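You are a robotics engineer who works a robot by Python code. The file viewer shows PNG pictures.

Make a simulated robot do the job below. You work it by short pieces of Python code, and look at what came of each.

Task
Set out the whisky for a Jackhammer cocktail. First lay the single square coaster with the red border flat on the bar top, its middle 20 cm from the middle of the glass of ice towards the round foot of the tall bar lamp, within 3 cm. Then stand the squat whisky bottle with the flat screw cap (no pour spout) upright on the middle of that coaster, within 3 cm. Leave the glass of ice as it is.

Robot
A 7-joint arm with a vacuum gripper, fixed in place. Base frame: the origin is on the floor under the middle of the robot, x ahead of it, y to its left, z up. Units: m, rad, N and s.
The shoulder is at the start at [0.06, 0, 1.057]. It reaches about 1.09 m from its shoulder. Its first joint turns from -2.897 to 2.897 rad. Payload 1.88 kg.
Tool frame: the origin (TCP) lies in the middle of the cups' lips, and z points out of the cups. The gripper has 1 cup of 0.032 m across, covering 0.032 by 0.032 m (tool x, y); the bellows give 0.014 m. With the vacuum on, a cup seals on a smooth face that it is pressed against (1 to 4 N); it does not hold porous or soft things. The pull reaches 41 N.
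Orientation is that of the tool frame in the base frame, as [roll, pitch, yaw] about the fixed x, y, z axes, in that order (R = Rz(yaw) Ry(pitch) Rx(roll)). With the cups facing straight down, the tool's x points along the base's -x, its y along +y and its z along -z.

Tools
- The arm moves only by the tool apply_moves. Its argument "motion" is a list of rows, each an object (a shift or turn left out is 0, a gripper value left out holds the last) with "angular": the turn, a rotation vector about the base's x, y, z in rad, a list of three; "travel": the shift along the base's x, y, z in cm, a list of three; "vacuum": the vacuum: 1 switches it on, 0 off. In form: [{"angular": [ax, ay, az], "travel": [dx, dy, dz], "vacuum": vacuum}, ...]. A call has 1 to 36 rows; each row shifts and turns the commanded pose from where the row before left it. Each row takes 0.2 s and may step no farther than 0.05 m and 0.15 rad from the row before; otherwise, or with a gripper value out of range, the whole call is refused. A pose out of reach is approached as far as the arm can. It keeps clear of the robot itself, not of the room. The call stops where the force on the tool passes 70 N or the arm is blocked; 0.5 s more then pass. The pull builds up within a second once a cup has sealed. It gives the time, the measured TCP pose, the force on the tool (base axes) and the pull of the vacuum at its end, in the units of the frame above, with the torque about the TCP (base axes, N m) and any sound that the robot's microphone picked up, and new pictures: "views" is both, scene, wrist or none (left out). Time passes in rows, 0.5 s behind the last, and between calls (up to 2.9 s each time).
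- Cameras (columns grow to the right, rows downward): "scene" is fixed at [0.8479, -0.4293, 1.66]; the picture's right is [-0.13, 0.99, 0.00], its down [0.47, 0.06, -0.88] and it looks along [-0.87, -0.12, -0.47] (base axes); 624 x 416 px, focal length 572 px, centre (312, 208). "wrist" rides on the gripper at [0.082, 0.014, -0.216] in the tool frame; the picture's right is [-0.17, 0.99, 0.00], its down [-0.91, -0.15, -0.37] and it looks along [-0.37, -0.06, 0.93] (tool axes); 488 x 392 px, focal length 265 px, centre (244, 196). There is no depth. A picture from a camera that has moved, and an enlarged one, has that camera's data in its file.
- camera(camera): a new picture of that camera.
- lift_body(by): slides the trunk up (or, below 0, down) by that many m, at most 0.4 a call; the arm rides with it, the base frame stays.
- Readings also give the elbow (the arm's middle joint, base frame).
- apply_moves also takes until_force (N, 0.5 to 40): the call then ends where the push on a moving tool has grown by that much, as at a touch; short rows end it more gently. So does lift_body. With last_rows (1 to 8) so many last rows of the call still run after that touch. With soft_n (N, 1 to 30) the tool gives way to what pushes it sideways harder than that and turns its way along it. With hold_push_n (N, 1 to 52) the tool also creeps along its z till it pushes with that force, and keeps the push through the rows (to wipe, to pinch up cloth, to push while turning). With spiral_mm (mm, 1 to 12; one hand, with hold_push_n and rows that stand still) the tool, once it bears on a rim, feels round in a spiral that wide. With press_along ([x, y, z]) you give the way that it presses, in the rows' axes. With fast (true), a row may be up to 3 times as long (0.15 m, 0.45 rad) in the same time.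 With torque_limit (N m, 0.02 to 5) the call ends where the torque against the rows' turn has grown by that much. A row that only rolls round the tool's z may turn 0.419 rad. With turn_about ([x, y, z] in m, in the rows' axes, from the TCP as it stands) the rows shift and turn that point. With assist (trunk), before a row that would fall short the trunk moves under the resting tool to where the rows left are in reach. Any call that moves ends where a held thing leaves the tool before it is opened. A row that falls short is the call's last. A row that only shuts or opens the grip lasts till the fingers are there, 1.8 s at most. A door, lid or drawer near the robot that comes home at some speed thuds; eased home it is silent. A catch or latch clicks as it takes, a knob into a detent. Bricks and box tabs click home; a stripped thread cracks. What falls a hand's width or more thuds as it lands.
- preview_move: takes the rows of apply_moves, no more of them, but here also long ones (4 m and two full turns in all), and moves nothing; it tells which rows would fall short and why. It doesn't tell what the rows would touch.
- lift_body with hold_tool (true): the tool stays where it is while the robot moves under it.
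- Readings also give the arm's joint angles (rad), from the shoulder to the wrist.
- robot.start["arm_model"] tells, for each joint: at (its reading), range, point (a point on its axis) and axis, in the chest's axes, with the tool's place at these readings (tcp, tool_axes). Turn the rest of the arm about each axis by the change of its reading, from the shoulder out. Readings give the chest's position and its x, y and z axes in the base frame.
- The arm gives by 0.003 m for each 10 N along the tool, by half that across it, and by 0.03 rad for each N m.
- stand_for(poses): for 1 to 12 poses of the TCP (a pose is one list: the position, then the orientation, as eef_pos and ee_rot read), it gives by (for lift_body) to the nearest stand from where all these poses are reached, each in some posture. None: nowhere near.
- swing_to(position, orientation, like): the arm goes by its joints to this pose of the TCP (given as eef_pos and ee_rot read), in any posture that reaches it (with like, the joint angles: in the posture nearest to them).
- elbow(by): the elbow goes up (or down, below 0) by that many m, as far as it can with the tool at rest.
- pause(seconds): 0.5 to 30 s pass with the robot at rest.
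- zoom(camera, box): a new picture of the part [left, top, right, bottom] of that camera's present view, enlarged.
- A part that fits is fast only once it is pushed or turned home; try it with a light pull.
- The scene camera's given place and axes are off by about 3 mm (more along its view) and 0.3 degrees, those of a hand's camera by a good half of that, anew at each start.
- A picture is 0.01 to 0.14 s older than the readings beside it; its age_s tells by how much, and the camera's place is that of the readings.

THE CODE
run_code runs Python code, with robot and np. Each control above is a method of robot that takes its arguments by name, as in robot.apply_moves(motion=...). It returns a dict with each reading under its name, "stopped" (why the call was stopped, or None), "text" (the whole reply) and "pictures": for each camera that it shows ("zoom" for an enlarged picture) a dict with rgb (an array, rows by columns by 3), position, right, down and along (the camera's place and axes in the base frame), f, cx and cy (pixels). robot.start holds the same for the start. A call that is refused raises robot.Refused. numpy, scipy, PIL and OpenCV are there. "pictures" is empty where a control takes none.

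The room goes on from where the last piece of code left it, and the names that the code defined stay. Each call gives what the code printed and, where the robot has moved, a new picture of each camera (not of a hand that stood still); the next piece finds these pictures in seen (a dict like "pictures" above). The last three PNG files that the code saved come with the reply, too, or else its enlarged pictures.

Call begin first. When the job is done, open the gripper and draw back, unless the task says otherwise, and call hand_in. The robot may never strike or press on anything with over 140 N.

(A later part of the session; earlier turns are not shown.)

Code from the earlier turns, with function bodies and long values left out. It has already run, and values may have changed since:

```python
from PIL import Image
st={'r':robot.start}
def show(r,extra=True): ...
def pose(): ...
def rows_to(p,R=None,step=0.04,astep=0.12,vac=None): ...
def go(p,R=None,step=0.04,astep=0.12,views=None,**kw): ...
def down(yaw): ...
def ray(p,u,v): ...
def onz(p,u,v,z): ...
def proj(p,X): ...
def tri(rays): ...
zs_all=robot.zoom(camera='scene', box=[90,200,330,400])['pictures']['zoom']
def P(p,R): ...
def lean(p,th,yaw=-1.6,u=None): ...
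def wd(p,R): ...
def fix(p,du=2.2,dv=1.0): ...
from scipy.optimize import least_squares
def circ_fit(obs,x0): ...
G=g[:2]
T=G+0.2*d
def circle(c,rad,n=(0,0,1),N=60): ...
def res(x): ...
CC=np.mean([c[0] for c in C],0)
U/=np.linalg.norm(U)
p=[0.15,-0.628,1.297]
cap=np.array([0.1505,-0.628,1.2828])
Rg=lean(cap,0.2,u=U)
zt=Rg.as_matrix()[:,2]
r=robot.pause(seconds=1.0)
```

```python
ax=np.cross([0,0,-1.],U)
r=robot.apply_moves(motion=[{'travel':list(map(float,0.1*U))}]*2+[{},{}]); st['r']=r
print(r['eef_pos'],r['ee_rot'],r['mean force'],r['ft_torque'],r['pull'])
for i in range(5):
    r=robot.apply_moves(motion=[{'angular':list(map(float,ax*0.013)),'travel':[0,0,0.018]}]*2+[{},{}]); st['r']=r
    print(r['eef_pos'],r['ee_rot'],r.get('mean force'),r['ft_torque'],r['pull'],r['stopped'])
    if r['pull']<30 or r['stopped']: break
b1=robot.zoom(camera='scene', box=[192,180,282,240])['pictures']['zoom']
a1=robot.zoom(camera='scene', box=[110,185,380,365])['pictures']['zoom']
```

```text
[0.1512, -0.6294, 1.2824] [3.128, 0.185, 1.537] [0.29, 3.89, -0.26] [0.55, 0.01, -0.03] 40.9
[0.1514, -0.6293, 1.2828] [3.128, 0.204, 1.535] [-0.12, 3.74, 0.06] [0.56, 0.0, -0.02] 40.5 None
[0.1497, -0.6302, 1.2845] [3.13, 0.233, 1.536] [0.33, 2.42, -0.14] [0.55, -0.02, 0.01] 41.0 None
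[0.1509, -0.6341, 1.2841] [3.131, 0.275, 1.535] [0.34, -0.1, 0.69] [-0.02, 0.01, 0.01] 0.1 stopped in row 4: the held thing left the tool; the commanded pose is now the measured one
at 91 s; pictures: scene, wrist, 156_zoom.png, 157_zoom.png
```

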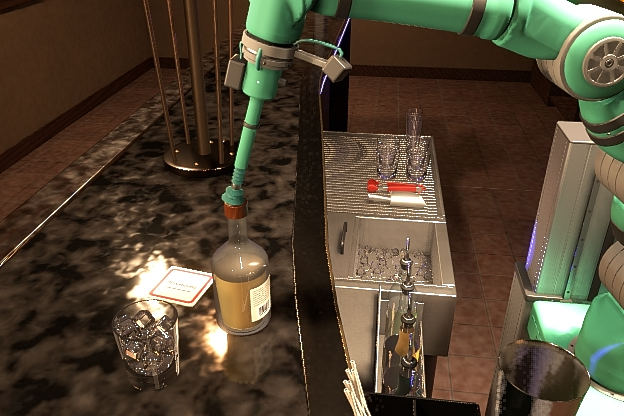

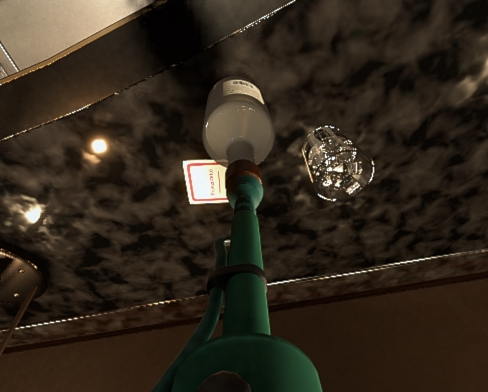

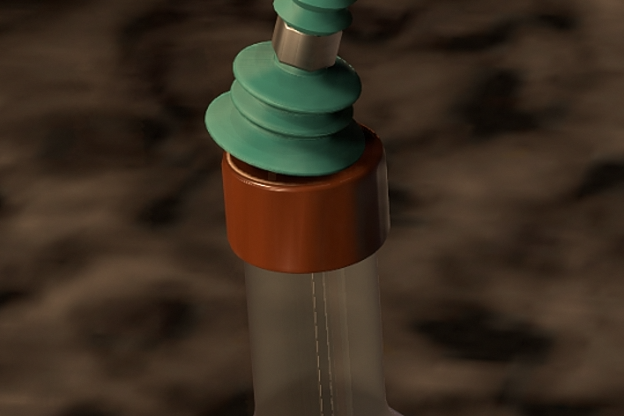

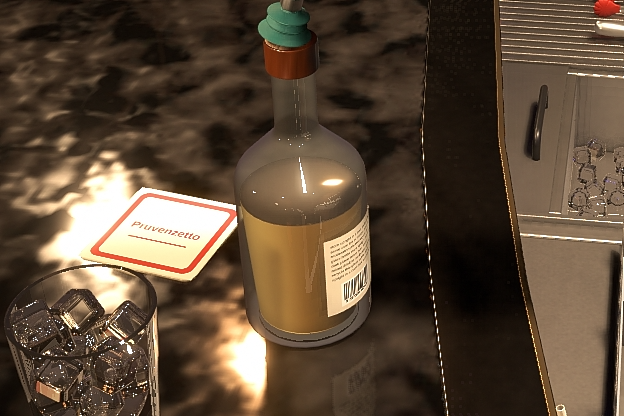

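```python
r=robot.apply_moves(motion=[{'vacuum':0},{'travel':[0,0.1,0.4]},{'travel':[0,0.2,0.4]},{'travel':[0,0.2,0.3]}]); show(r)
cap=np.array([0.1502,-0.6285,1.2828])
r=go(cap+[0,0,0.011],lean(cap,0.0,u=U),step=0.005,astep=0.03)
r=go(cap+[0,0,0.006],lean(cap,0.0,u=U),step=0.005,astep=0.03)
b1=robot.zoom(camera='scene', box=[192,180,282,240])['pictures']['zoom']
b2=robot.zoom(camera='wrist', box=[204,150,285,215])['pictures']['zoom']
```

```text
{'stopped': None, 'eef_pos': [0.1513, -0.6274, 1.2953], 'ee_rot': [3.131, 0.275, 1.535], 'force': [-0.5, 0.5, 0.0], 'ft_torque': [-0.01, 0.0, 0.03], 'pull': 0.1, 'joint angles': [1.407, 0.312, 0.119, 0.988, -0.579, 1.745, -0.342], 'elbow': [0.0901, -0.1765, 1.4948]}
{'stopped': None, 'eef_pos': [0.1504, -0.6304, 1.2944], 'ee_rot': [3.139, 0.001, 1.546], 'force': [0.1, -0.3, 0.6], 'ft_torque': [0.0, 0.0, 0.03], 'pull': 0.0, 'joint angles': [1.429, 0.887, -0.195, 0.412, -1.204, 2.765, -1.04], 'elbow': [0.1053, -0.3064, 1.3929]}
{'stopped': None, 'eef_pos': [0.1492, -0.628, 1.2886], 'ee_rot': [3.141, -0.003, 1.538], 'force': [0.0, -0.4, -0.4], 'ft_torque': [0.0, -0.01, 0.02], 'pull': 0.1, 'joint angles': [1.431, 0.82, -0.164, 0.515, -1.061, 2.599, -0.89], 'elbow': [0.1016, -0.2952, 1.4116]}
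at 97 s; pictures: scene, wrist, 162_zoom.png, 163_zoom.png
```

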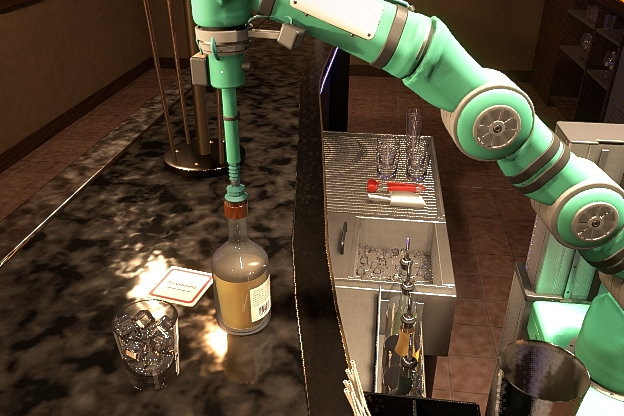

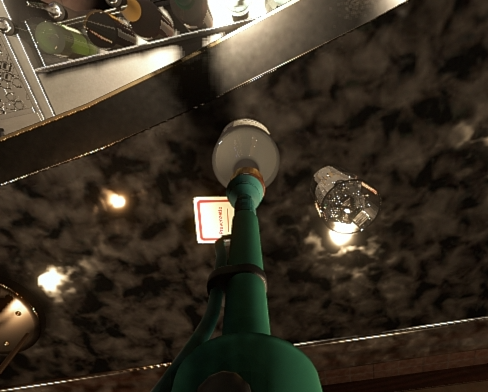

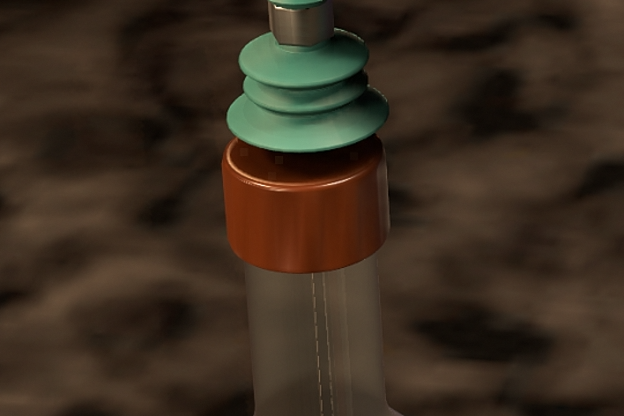

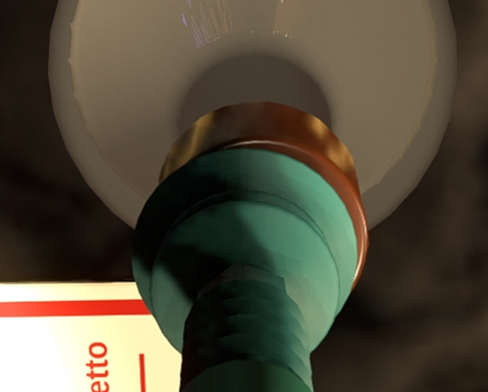

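```python
r=robot.apply_moves(motion=[{'travel':[0.13,-0.08,-0.2]}]+[{'travel':[0,0,-0.2]}]*3+[{}]*2); show(r)
b1=robot.zoom(camera='scene', box=[192,180,282,240])['pictures']['zoom']
r=robot.apply_moves(motion=[{'vacuum':1}]*6); show(r)
b2=robot.zoom(camera='wrist', box=[204,150,285,215])['pictures']['zoom']
if r['pull']>35:
    r=robot.apply_moves(motion=[{'travel':[0,0,0.25]}]*5); show(r)
    p=np.array([0.145,-0.628,1.304]); r=go(p,lean(p,0.10,u=U),step=0.004,astep=0.012)
    r=robot.pause(seconds=0.8); show(r)
a1=robot.zoom(camera='scene', box=[110,185,380,365])['pictures']['zoom']
```

```text
{'stopped': None, 'eef_pos': [0.1491, -0.6289, 1.2803], 'ee_rot': [3.141, -0.005, 1.538], 'force': [0.0, -0.4, -0.3], 'ft_torque': [0.0, -0.01, -0.01], 'pull': 0.1, 'joint angles': [1.429, 0.778, -0.129, 0.565, -0.983, 2.503, -0.81], 'elbow': [0.102, -0.2873, 1.4178]}
{'stopped': None, 'eef_pos': [0.1515, -0.628, 1.2809], 'ee_rot': [3.139, -0.003, 1.538], 'force': [1.8, -0.8, -0.1], 'ft_torque': [-0.04, -0.02, 0.07], 'pull': 40.1, 'joint angles': [1.428, 0.78, -0.129, 0.564, -0.983, 2.501, -0.81], 'elbow': [0.1, -0.2883, 1.4198]}
{'stopped': None, 'eef_pos': [0.1509, -0.6283, 1.2927], 'ee_rot': [3.141, -0.005, 1.538], 'force': [0.9, 0.0, -9.2], 'ft_torque': [0.0, 0.01, 0.04], 'pull': 40.9, 'joint angles': [1.428, 0.855, -0.185, 0.471, -1.124, 2.674, -0.949], 'elbow': [0.1029, -0.2987, 1.4027]}
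{'stopped': None, 'eef_pos': [0.1457, -0.6283, 1.3047], 'ee_rot': [3.14, 0.1, 1.539], 'force': [-0.7, -0.7, -9.0], 'ft_torque': [0.13, -0.02, -0.02], 'pull': 40.8, 'joint angles': [1.428, 0.625, -0.079, 0.712, -0.817, 2.238, -0.63], 'elbow': [0.0951, -0.2519, 1.4542]}
{'stopped': None, 'eef_pos': [0.1456, -0.6282, 1.3052], 'ee_rot': [3.14, 0.102, 1.539], 'force': [0.2, 0.3, -8.8], 'ft_torque': [0.12, 0.0, 0.0], 'pull': 40.6, 'joint angles': [1.428, 0.623, -0.079, 0.712, -0.817, 2.236, -0.63], 'elbow': [0.0962, -0.2485, 1.4561]}
at 106 s; pictures: scene, wrist, 166_zoom.png, 168_zoom.png, 172_zoom.png
```

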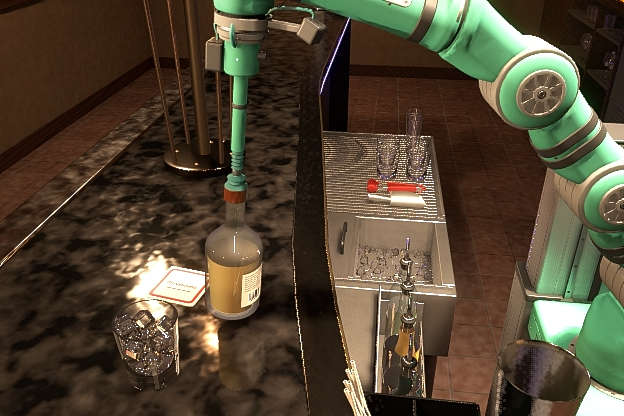

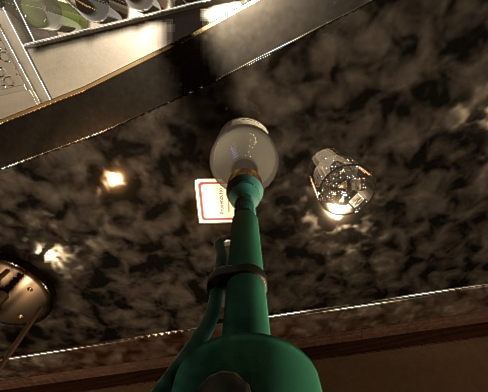

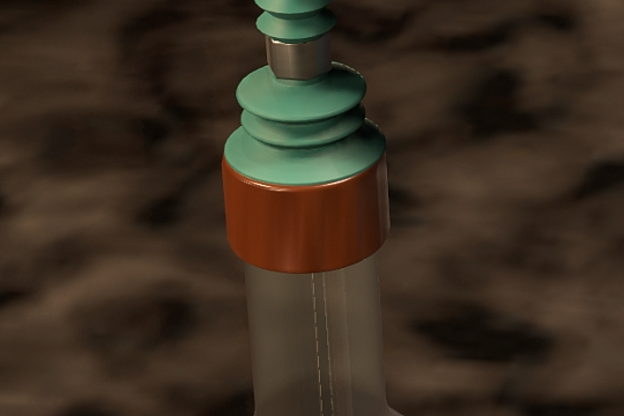

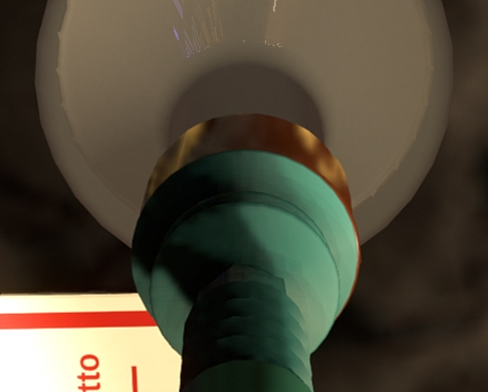

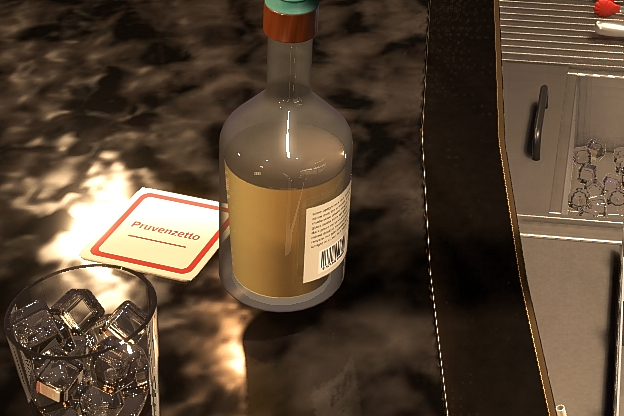

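```python
p1=np.array([0.10,-0.632,1.306]); p2=np.array([0.080,-0.7065,1.302]); Rc=lean(p1,0.26,u=U)
print(wd(p2,Rc),robot.preview_move(motion=rows_to(p2,Rc,step=0.01,astep=0.03))['text'])
r=go(p1,Rc,step=0.004,astep=0.01)
r=robot.pause(seconds=0.8); show(r)
a1=robot.zoom(camera='scene', box=[110,165,380,345])['pictures']['zoom']
```

```text
0.7736775391176002 every row is in reach
{'stopped': None, 'eef_pos': [0.0981, -0.6327, 1.306], 'ee_rot': [3.126, 0.255, 1.539], 'force': [-0.4, 0.5, -8.4], 'ft_torque': [0.31, 0.02, 0.03], 'pull': 40.7, 'joint angles': [1.504, 0.367, 0.051, 0.974, -0.576, 1.808, -0.471], 'elbow': [0.0719, -0.1913, 1.4948]}
{'stopped': None, 'eef_pos': [0.098, -0.6325, 1.3062], 'ee_rot': [3.126, 0.255, 1.539], 'force': [0.5, -0.8, -8.9], 'ft_torque': [0.27, -0.01, 0.03], 'pull': 40.6, 'joint angles': [1.504, 0.365, 0.051, 0.974, -0.576, 1.806, -0.471], 'elbow': [0.0719, -0.1913, 1.4948]}
at 111 s; pictures: scene, wrist, 177_zoom.png
```

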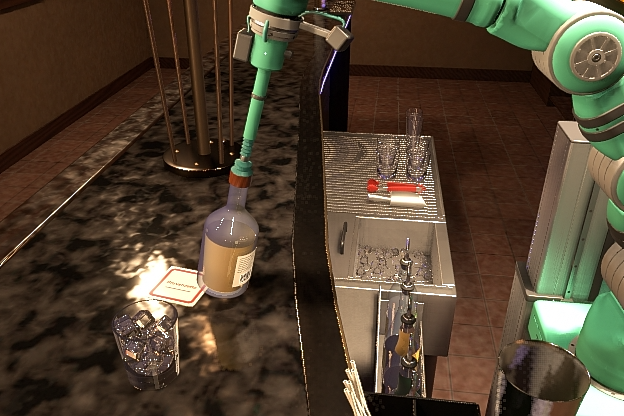

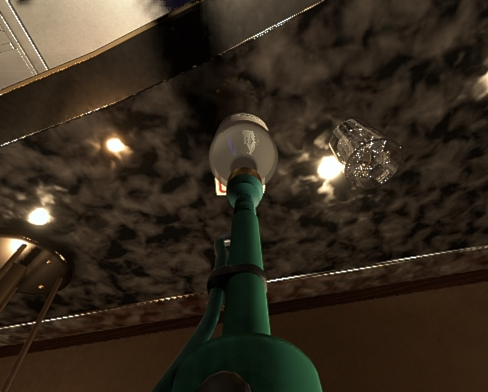

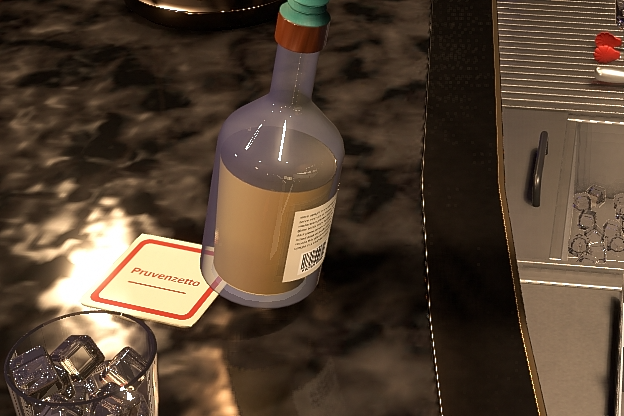

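```python
r=go(p2,None,step=0.003)
r=robot.pause(seconds=0.8); show(r)
a1=robot.zoom(camera='scene', box=[80,155,305,315])['pictures']['zoom']
a2=robot.zoom(camera='scene', box=[130,235,250,315])['pictures']['zoom']
a3=robot.zoom(camera='wrist', box=[180,95,310,205])['pictures']['zoom']
```

```text
{'stopped': None, 'eef_pos': [0.079, -0.7038, 1.3007], 'ee_rot': [3.126, 0.255, 1.539], 'force': [0.1, 0.4, -8.3], 'ft_torque': [0.29, 0.01, -0.01], 'pull': 40.7, 'joint angles': [1.543, 0.73, -0.093, 0.581, -0.689, 2.051, -0.632], 'elbow': [0.0673, -0.2808, 1.4254]}
{'stopped': None, 'eef_pos': [0.0792, -0.7038, 1.3006], 'ee_rot': [3.126, 0.255, 1.539], 'force': [0.6, 0.3, -8.9], 'ft_torque': [0.28, 0.0, 0.03], 'pull': 40.6, 'joint angles': [1.541, 0.73, -0.093, 0.581, -0.689, 2.049, -0.632], 'elbow': [0.0673, -0.2808, 1.4254]}
at 117 s; pictures: scene, wrist, 181_zoom.png, 182_zoom.png, 183_zoom.png
```

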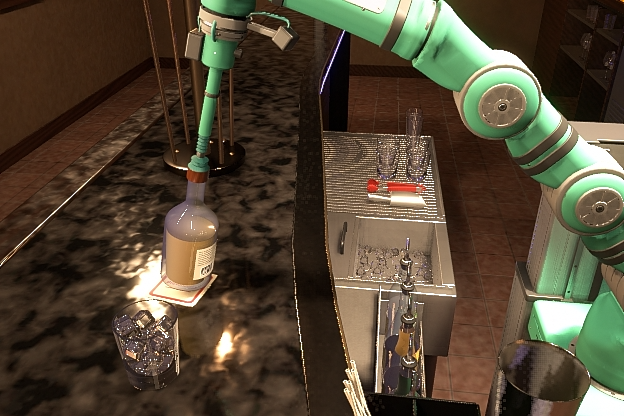

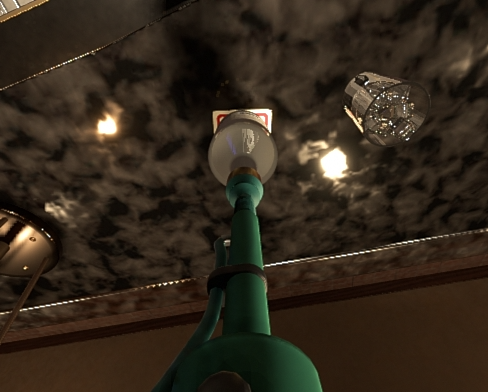

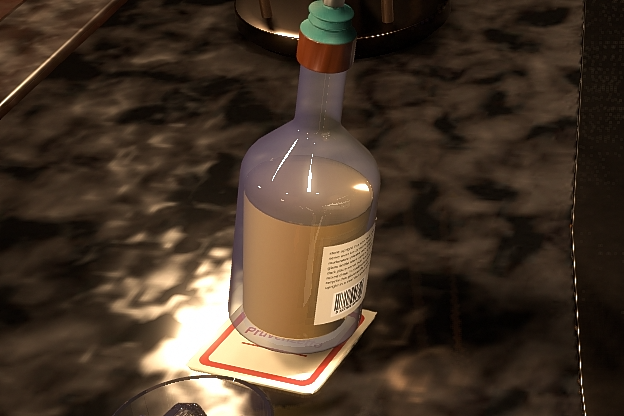

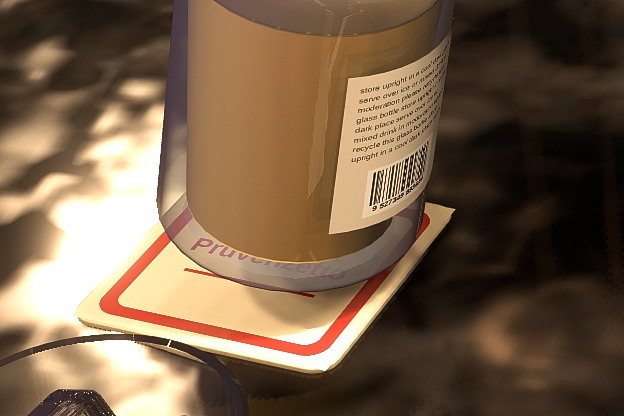

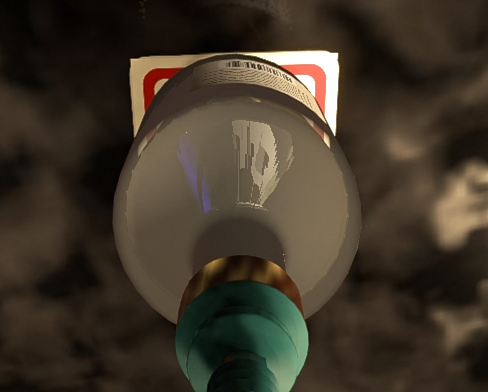

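```python
def fitbase(pic,pts,top,H=0.2125,r0=None):
    def geom(x):
        a=np.array([x[0],x[1],-1.]);a/=np.linalg.norm(a); return a, top+H*a
    def res(x):
        a,c=geom(x); out=[]
        for u,v in pts:
            o,d=ray(pic,u,v); X=o+d*((c-o)@a)/(d@a); out.append(np.linalg.norm(X-c)-x[2])
        if r0: out.append(3*(x[2]-r0))
        return np.array(out)*1000
    s=least_squares(res,[0,-0.2,0.044]); a,c=geom(s.x); return a,c,s.x[2],s.fun.round(1)
a,c,rb,e=fitbase(fix(a2),[(160,222),(175,248),(205,270),(250,286),(300,292),(350,285),(390,268),(415,243)],pose()[0])
print(a,c,rb,e)
dn=np.array([0,0,-1.])-a*(-a[2]); dn/=np.linalg.norm(dn); E=c+rb*dn; print('low edge',E,'final centre',E[:2]+rb*a[:2]/np.linalg.norm(a[:2]),CC)
print(proj(a3,E), onz(a3,131,58,1.0733),onz(a3,339,53,1.0733))
```

```text
[-0.01801767 -0.20331294 -0.97894801] [ 0.07537125 -0.747004    1.09257355] 0.0432973510662315 [-0.3  0.3  0.2 -0.2  0.  -0.2  0.1  0. ]
low edge [ 0.07911283 -0.70478361  1.08373614] final centre [ 0.07529078 -0.74791194] [ 0.08110662 -0.75467046  1.07339   ]
[212.78509819  57.54734333] [ 0.04344053 -0.70104051  1.0733    ] [ 0.13405954 -0.71792097  1.0733    ]
at 117 s; pictures: none, as the robot has not moved
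```

```python
r=robot.apply_moves(motion=[{'travel':[0.03,-0.2,-0.08],'angular':[0,-0.005,0]}]*4+[{},{}]); show(r)
for i in range(10):
    r=robot.apply_moves(motion=[{'travel':[0,0,-0.15]},{},{}]); st['r']=r
    print(r['eef_pos'],r['ee_rot'],r['mean force'],r['ft_torque'],r['pull'],r['stopped'])
    if r['mean force'][2]>-1.5 or r['stopped']: break
a2=robot.zoom(camera='scene', box=[130,235,250,315])['pictures']['zoom']
a3=robot.zoom(camera='wrist', box=[180,95,310,205])['pictures']['zoom']
```

```text
{'stopped': None, 'eef_pos': [0.0808, -0.711, 1.2975], 'ee_rot': [3.105, 0.263, 1.533], 'force': [0.4, -0.1, -9.4], 'ft_torque': [0.27, 0.0, -0.01], 'pull': 40.5, 'joint angles': [1.55, 0.766, -0.105, 0.541, -0.674, 2.061, -0.637], 'elbow': [0.0679, -0.2903, 1.418]}
[0.0808, -0.7139, 1.2956] [3.105, 0.261, 1.533] [-0.04, 0.06, -9.19] [0.3, 0.02, -0.01] 41.1 None
[0.0796, -0.7129, 1.2936] [3.105, 0.261, 1.533] [0.08, 0.27, -8.96] [0.31, 0.03, 0.01] 40.5 None
[0.0808, -0.7117, 1.2932] [3.105, 0.263, 1.533] [-0.26, 0.16, -8.69] [0.31, 0.01, 0.02] 40.9 None
[0.0816, -0.7134, 1.2925] [3.105, 0.261, 1.533] [0.02, 0.05, -9.07] [0.27, 0.02, 0.02] 40.6 None
[0.0797, -0.7132, 1.2919] [3.105, 0.261, 1.533] [-0.31, 0.11, -9.03] [0.28, 0.06, 0.01] 40.4 None
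[0.0798, -0.7112, 1.2892] [3.105, 0.261, 1.533] [0.02, 0.25, -8.84] [0.28, 0.02, 0.02] 41.3 None
[0.0797, -0.7108, 1.2866] [3.105, 0.261, 1.533] [0.09, 0.0, -8.88] [0.32, 0.03, -0.01] 40.3 None
[0.0794, -0.7118, 1.287] [3.105, 0.263, 1.533] [-0.8, 0.61, -5.16] [0.32, 0.05, -0.02] 41.0 None
[0.0795, -0.7113, 1.2868] [3.105, 0.263, 1.533] [-0.31, 0.3, -1.53] [0.32, 0.07, 0.01] 41.1 None
[0.0814, -0.7109, 1.2866] [3.105, 0.265, 1.533] [-1.0, 0.5, 1.32] [0.26, 0.09, 0.01] 41.0 None
at 125 s; pictures: scene, wrist, 196_zoom.png, 197_zoom.png
```

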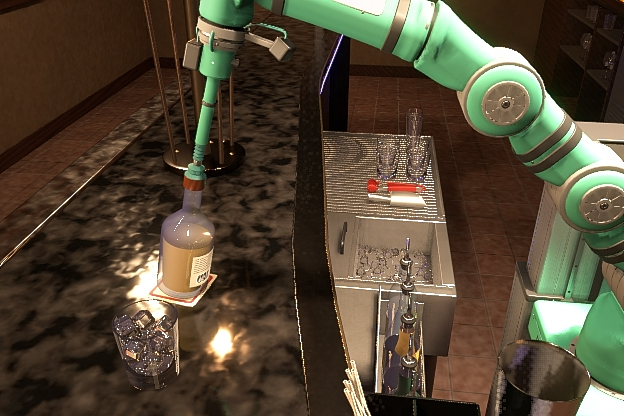

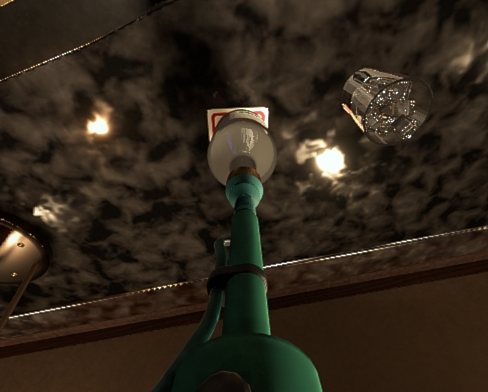

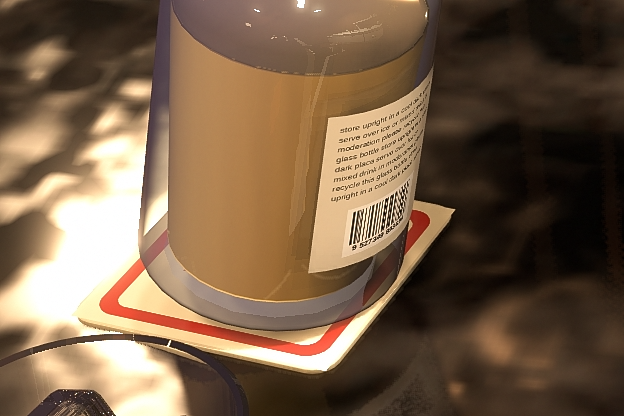

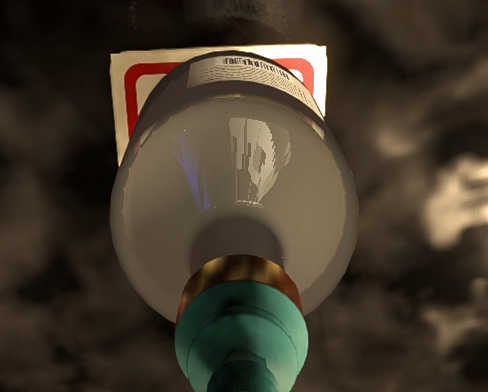

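```python
p0,R0=pose(); print(R0.as_matrix()[:,2])
for H in [0.209,0.2125]:
    a,c,rb,e=fitbase(fix(a2),[(140,255),(155,283),(185,307),(225,323),(275,330),(325,326),(365,310),(392,285)],p0,H=H)
    dn=np.array([0,0,-1.])-a*(-a[2]); dn/=np.linalg.norm(dn); E=c+rb*dn
    print(H,a.round(3),c.round(4),rb,e,'low edge',E.round(4),'final centre',E[:2]+rb*a[:2]/np.linalg.norm(a[:2]))
print(CC, onz(a3,111,54,1.0733),onz(a3,327,46,1.0733), onz(a3,236,51,1.0733))
```

```text
[ 0.02666813 -0.26292944 -0.96444643]
0.209 [ 0.014 -0.194 -0.981] [ 0.0842 -0.7515  1.0816] 0.04237154906574518 [ 0.2 -0.1 -0.1 -0.1 -0.1  0.4  0.1 -0.2] low edge [ 0.0813 -0.7101  1.0733] final centre [ 0.084306   -0.75234111]
0.2125 [-0.015 -0.202 -0.979] [ 0.0782 -0.7538  1.0785] 0.04311697400162275 [ 0.1  0.1 -0.  -0.2 -0.2  0.4  0.2 -0.2] low edge [ 0.0813 -0.7117  1.0698] final centre [ 0.07809124 -0.754656  ]
[ 0.08110662 -0.75467046  1.07339   ] [ 0.04522661 -0.7026751   1.0733    ] [ 0.13591687 -0.71889946  1.0733    ] [ 0.0972934  -0.71269701  1.0733    ]
at 125 s; pictures: none, as the robot has not moved
```

```python
V=np.array([0.05,-1,0]);V/=np.linalg.norm(V); axv=np.cross([0,0,-1.],V)
one=lambda ds,dz,da:{'travel':list(map(float,V*ds+np.array([0,0,dz]))),'angular':list(map(float,axv*da))}
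print(robot.preview_move(motion=[one(0.4,0,0.006)]*6)['text'])
for i in range(5):
    r=robot.apply_moves(motion=[one(0.2,0,0.003)]*2+[{},{}]); st['r']=r
    print(r['eef_pos'],r['ee_rot'],r.get('mean force'),r['ft_torque'],r['pull'],r['stopped'])
    if r['stopped'] or r['pull']<30: break
    fz=r['mean force'][2]
    if fz<-3: r=robot.apply_moves(motion=[one(0,-0.1,0),{},{}]); st['r']=r
    if fz>8: r=robot.apply_moves(motion=[one(0,0.1,0),{},{}]); st['r']=r
a1=robot.zoom(camera='scene', box=[80,155,305,315])['pictures']['zoom']
a2=robot.zoom(camera='scene', box=[130,235,250,315])['pictures']['zoom']
b1=robot.zoom(camera='scene', box=[140,150,230,210])['pictures']['zoom']
```

```text
every row is in reach
[0.081, -0.7141, 1.2861] [3.105, 0.261, 1.533] [-0.12, 0.53, 2.25] [0.32, 0.05, 0.03] 40.9 None
[0.0804, -0.7196, 1.2859] [3.103, 0.269, 1.535] [-0.52, 0.61, 2.85] [0.41, 0.1, -0.01] 41.0 None
[0.0799, -0.7227, 1.2858] [3.102, 0.275, 1.531] [-0.49, 0.13, 2.34] [0.44, 0.09, 0.0] 41.1 None
[0.0817, -0.727, 1.2857] [3.104, 0.275, 1.531] [-0.78, 0.39, 2.91] [0.43, 0.13, 0.01] 40.0 None
[0.0812, -0.7295, 1.2851] [3.103, 0.281, 1.532] [-0.52, 0.72, 2.31] [0.46, 0.1, -0.01] 40.5 None
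at 130 s; pictures: scene, wrist, 205_zoom.png, 206_zoom.png, 207_zoom.png
```

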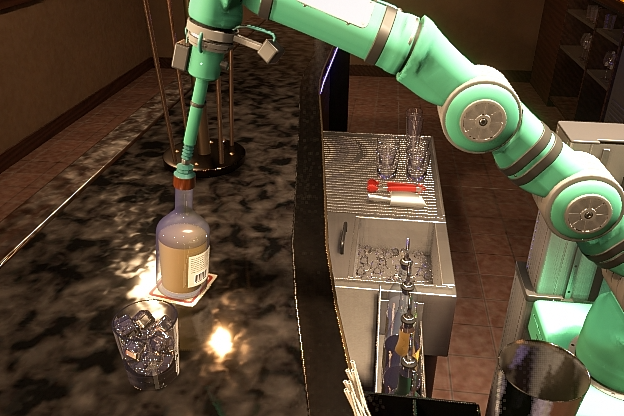

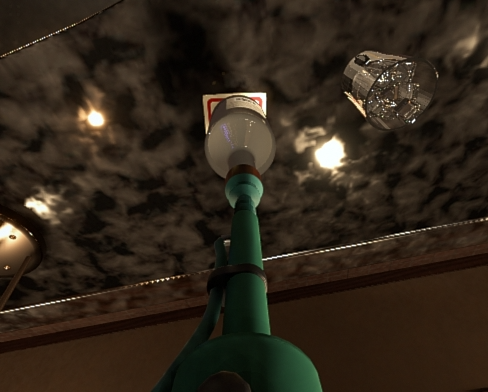

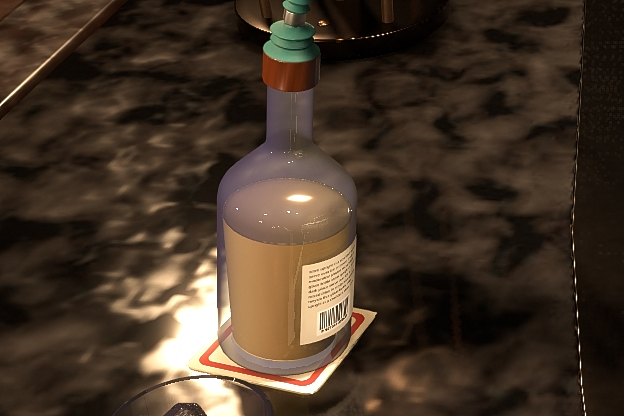

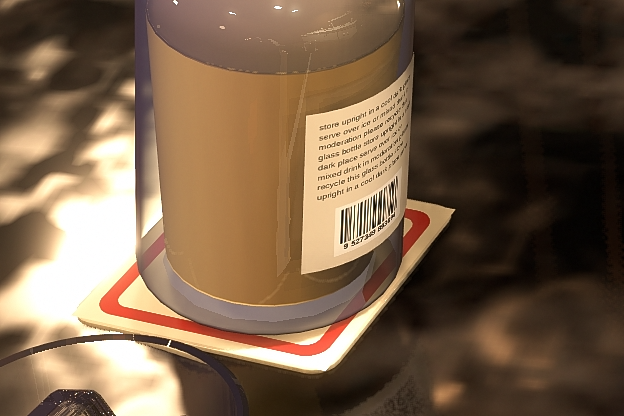

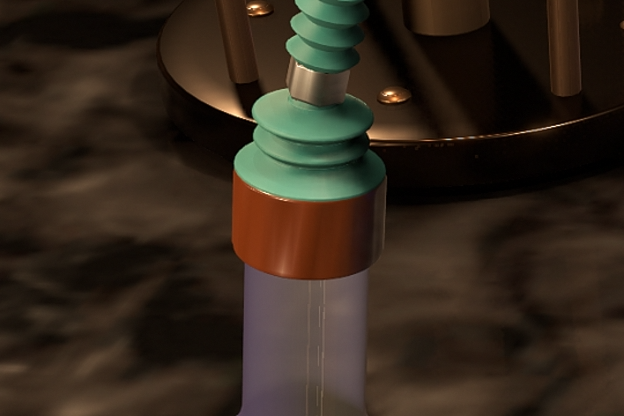

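```python
r=robot.apply_moves(motion=[one(0.18,-0.03,0.003)]*3+[{},{}]); st['r']=r
print(r['eef_pos'],r['ee_rot'],r.get('mean force'),r['ft_torque'],r['pull'],r['stopped'])
r=robot.apply_moves(motion=[{'vacuum':0}]*8); show(r); print(r['text'])
a1=robot.zoom(camera='scene', box=[80,155,305,315])['pictures']['zoom']
a2=robot.zoom(camera='scene', box=[130,235,250,315])['pictures']['zoom']
b1=robot.zoom(camera='scene', box=[140,150,230,210])['pictures']['zoom']
```

```text
[0.0809, -0.7357, 1.284] [3.102, 0.293, 1.531] [-0.35, 0.14, 2.31] [0.48, 0.13, -0.02] 40.5 None
{'stopped': None, 'eef_pos': [0.082, -0.7383, 1.2809], 'ee_rot': [3.1, 0.302, 1.54], 'force': [-0.2, -1.1, 0.5], 'ft_torque': [0.02, 0.03, 0.01], 'pull': 0.0, 'joint angles': [1.552, 0.792, -0.089, 0.525, -0.62, 1.969, -0.595], 'elbow': [0.0646, -0.2976, 1.4096]}
clock: 134.5
eef_pos: [0.082, -0.7383, 1.2809]
ee_rot: [3.1, 0.302, 1.54]
force: [-0.2, -1.1, 0.5]
mean force: [-0.12, -0.06, 0.49]
ft_torque: [0.02, 0.03, 0.01]
pull: 0.0
joint angles: [1.552, 0.792, -0.089, 0.525, -0.62, 1.969, -0.595]
elbow: [0.0646, -0.2976, 1.4096]
joints allow a turn about the tool's z of: [3.665, -2.269]
trunk travel left (down, up): [-0.587, 0.003]
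chest position: [-0.0005, -0.0014, 1.1442]
chest axes: [[1.0, 0.0, 0.0004], [0.0, 1.0, 0.001], [-0.0004, -0.001, 1.0]]
at 134 s; pictures: scene, wrist, 211_zoom.png, 212_zoom.png, 213_zoom.png
```

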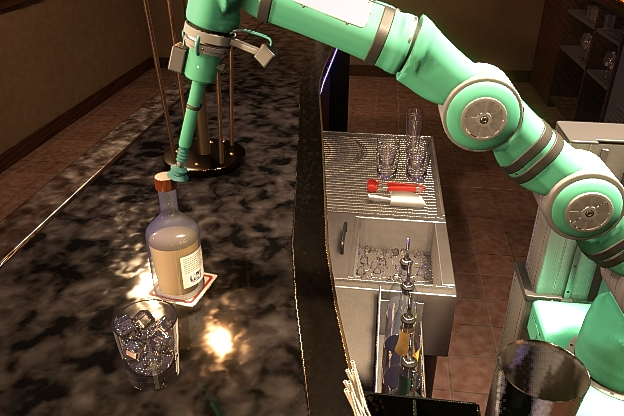

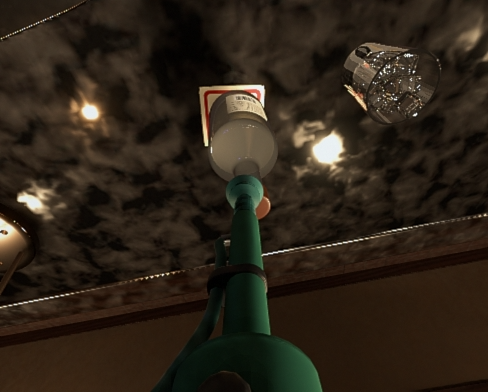

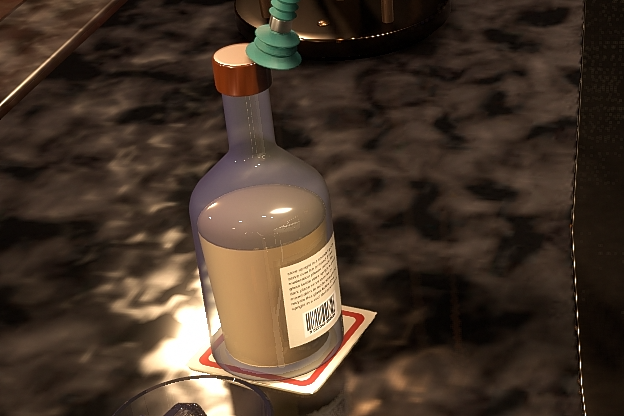

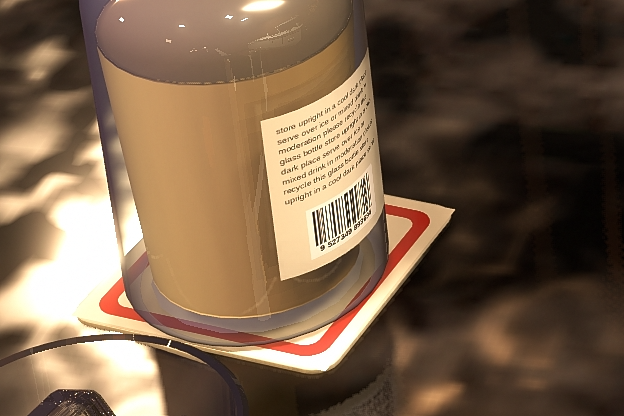

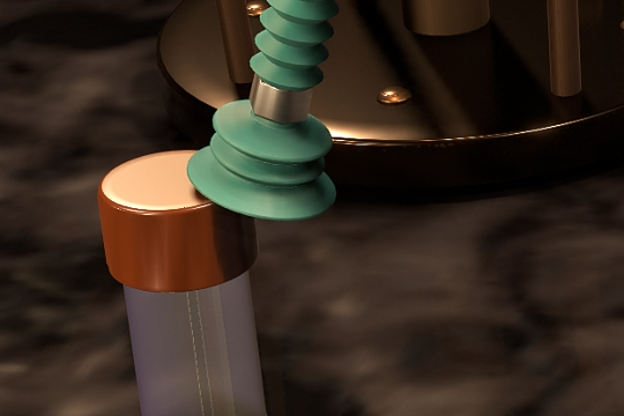

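```python
r=robot.apply_moves(motion=[{'travel':[0,0.35,0.25]}]*4+[{'travel':[0,1.0,0.5]}]*5); show(r)
p=np.array([0.03,-0.62,1.345]); r=go(p,lean(p,0.2,u=U),step=0.02)
r=robot.pause(seconds=2); show(r)
f1=robot.zoom(camera='scene', box=[80,155,305,315])['pictures']['zoom']
f2=robot.zoom(camera='scene', box=[130,235,250,315])['pictures']['zoom']
f3=robot.zoom(camera='wrist', box=[225,130,385,258])['pictures']['zoom']
```

```text
{'stopped': None, 'eef_pos': [0.0832, -0.6732, 1.3172], 'ee_rot': [3.101, 0.302, 1.539], 'force': [0.0, 0.1, -0.5], 'ft_torque': [0.02, -0.02, -0.01], 'pull': 0.1, 'joint angles': [1.546, 0.482, 0.01, 0.826, -0.555, 1.84, -0.529], 'elbow': [0.0635, -0.2185, 1.4766]}
{'stopped': None, 'eef_pos': [0.0301, -0.6227, 1.3433], 'ee_rot': [3.126, 0.196, 1.538], 'force': [-0.3, 0.0, 0.0], 'ft_torque': [0.0, -0.02, 0.02], 'pull': 0.1, 'joint angles': [1.63, 0.501, -0.061, 0.787, -0.71, 2.126, -0.757], 'elbow': [0.0474, -0.212, 1.4777]}
{'stopped': None, 'eef_pos': [0.0302, -0.6223, 1.3438], 'ee_rot': [3.127, 0.196, 1.538], 'force': [0.2, 0.3, -0.4], 'ft_torque': [0.01, 0.0, 0.01], 'pull': 0.0, 'joint angles': [1.628, 0.503, -0.061, 0.785, -0.714, 2.131, -0.757], 'elbow': [0.0474, -0.212, 1.4777]}
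at 140 s; pictures: scene, wrist, 218_zoom.png, 219_zoom.png, 220_zoom.png
```

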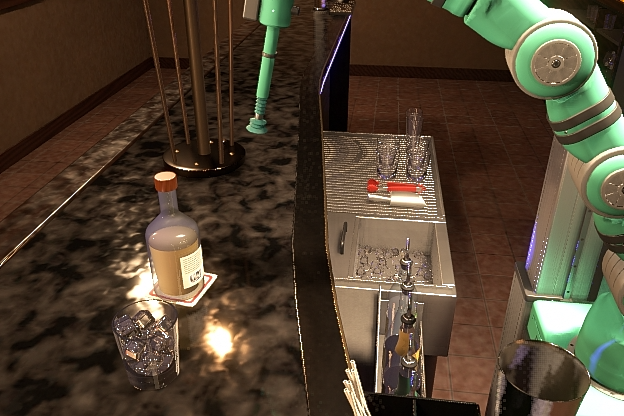

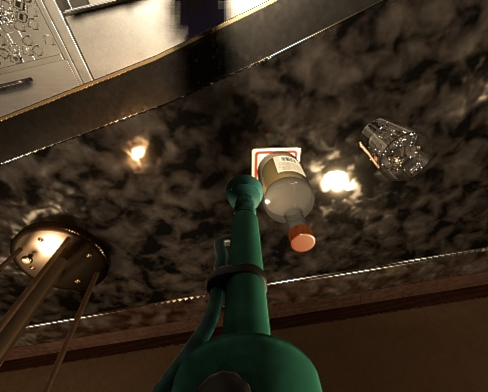

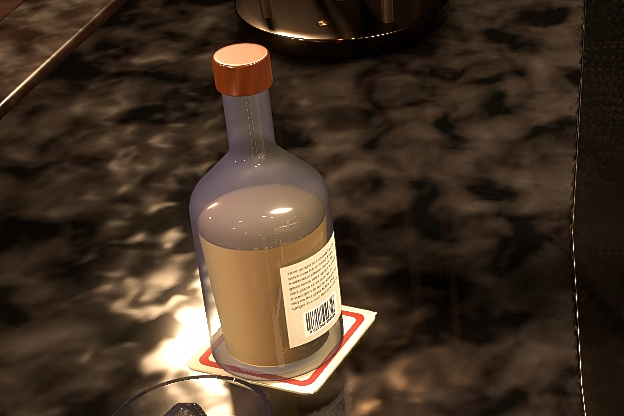

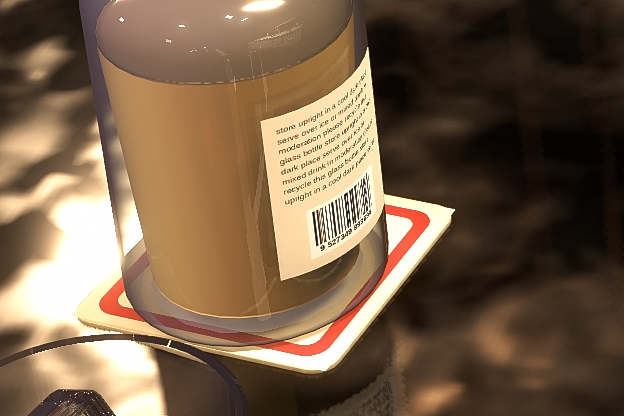

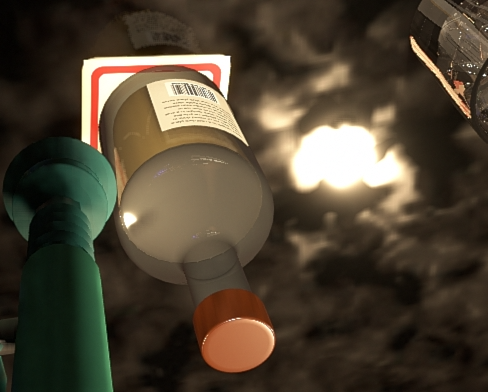

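```python
capf,e=tri([ray(fix(f1),241,55),ray(f3,238,345)]); print('cap',capf.round(4),e)
pts=[(122,275),(135,305),(165,328),(210,343),(260,346),(310,338),(350,318),(378,288)]
P_=np.array([onz(fix(f2),u,v,1.0733)[:2] for u,v in pts])
s=least_squares(lambda x:np.linalg.norm(P_-x[:2],axis=1)-x[2],[0.09,-0.76,0.043]); print('base',s.x.round(4))
print('coaster corners',onz(fix(f2),455,208,1.0733).round(4),onz(fix(f2),329,372,1.0733).round(4),onz(fix(f2),74,317,1.0733).round(4))
cf=(onz(fix(f2),455,208,1.0733)+onz(fix(f2),74,317,1.0733))/2
print('coaster',cf.round(4),'to goal',np.linalg.norm(cf[:2]-T),'to glass',np.linalg.norm(cf[:2]-G),'bottle off',np.linalg.norm(capf[:2]-cf[:2]),np.linalg.norm(s.x[:2]-cf[:2]))
gz=robot.zoom(camera='scene', box=[90,200,330,400])['pictures']['zoom']
Image.fromarray(np.hstack([zs_all['rgb'][180:416,80:290],gz['rgb'][180:416,80:290]])).save('glass.png')
p=np.array([0.15,-0.42,1.37]); r=go(p,lean(p,0.1,u=U),step=0.03)
```

```text
cap [ 0.0867 -0.7562  1.2837] [0.00017940552704651797, 0.00017940552704668407]
base [ 0.0824 -0.7562  0.0442]
coaster corners [ 0.0432 -0.7019  1.0733] [ 0.1349 -0.7169  1.0733] [ 0.1185 -0.8072  1.0733]
coaster [ 0.0808 -0.7546  1.0733] to goal 0.010989063033571188 to glass 0.20422656638220293 bottle off 0.006092075020089546 0.002243186157763216
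{'stopped': None, 'eef_pos': [0.1486, -0.4194, 1.3702], 'ee_rot': [3.139, 0.098, 1.537], 'force': [-0.1, 0.2, -0.1], 'ft_torque': [0.0, 0.0, 0.0], 'pull': 0.1, 'joint angles': [1.347, -0.016, 0.028, 1.3, -0.768, 2.15, -0.494], 'elbow': [0.0697, -0.0346, 1.539]}
at 143 s; pictures: scene, wrist, glass.png
```

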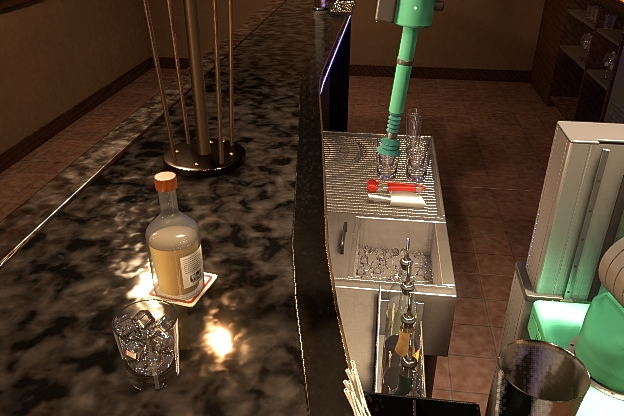

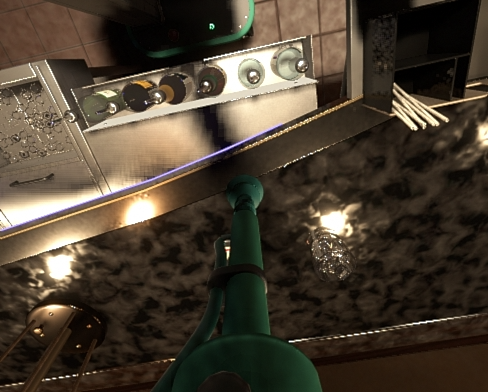

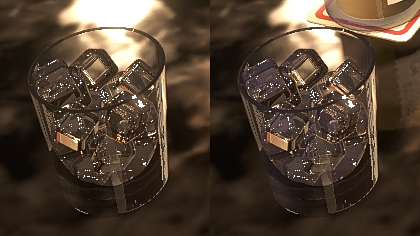

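Request:
hand_in()

```text
Handed in.
```

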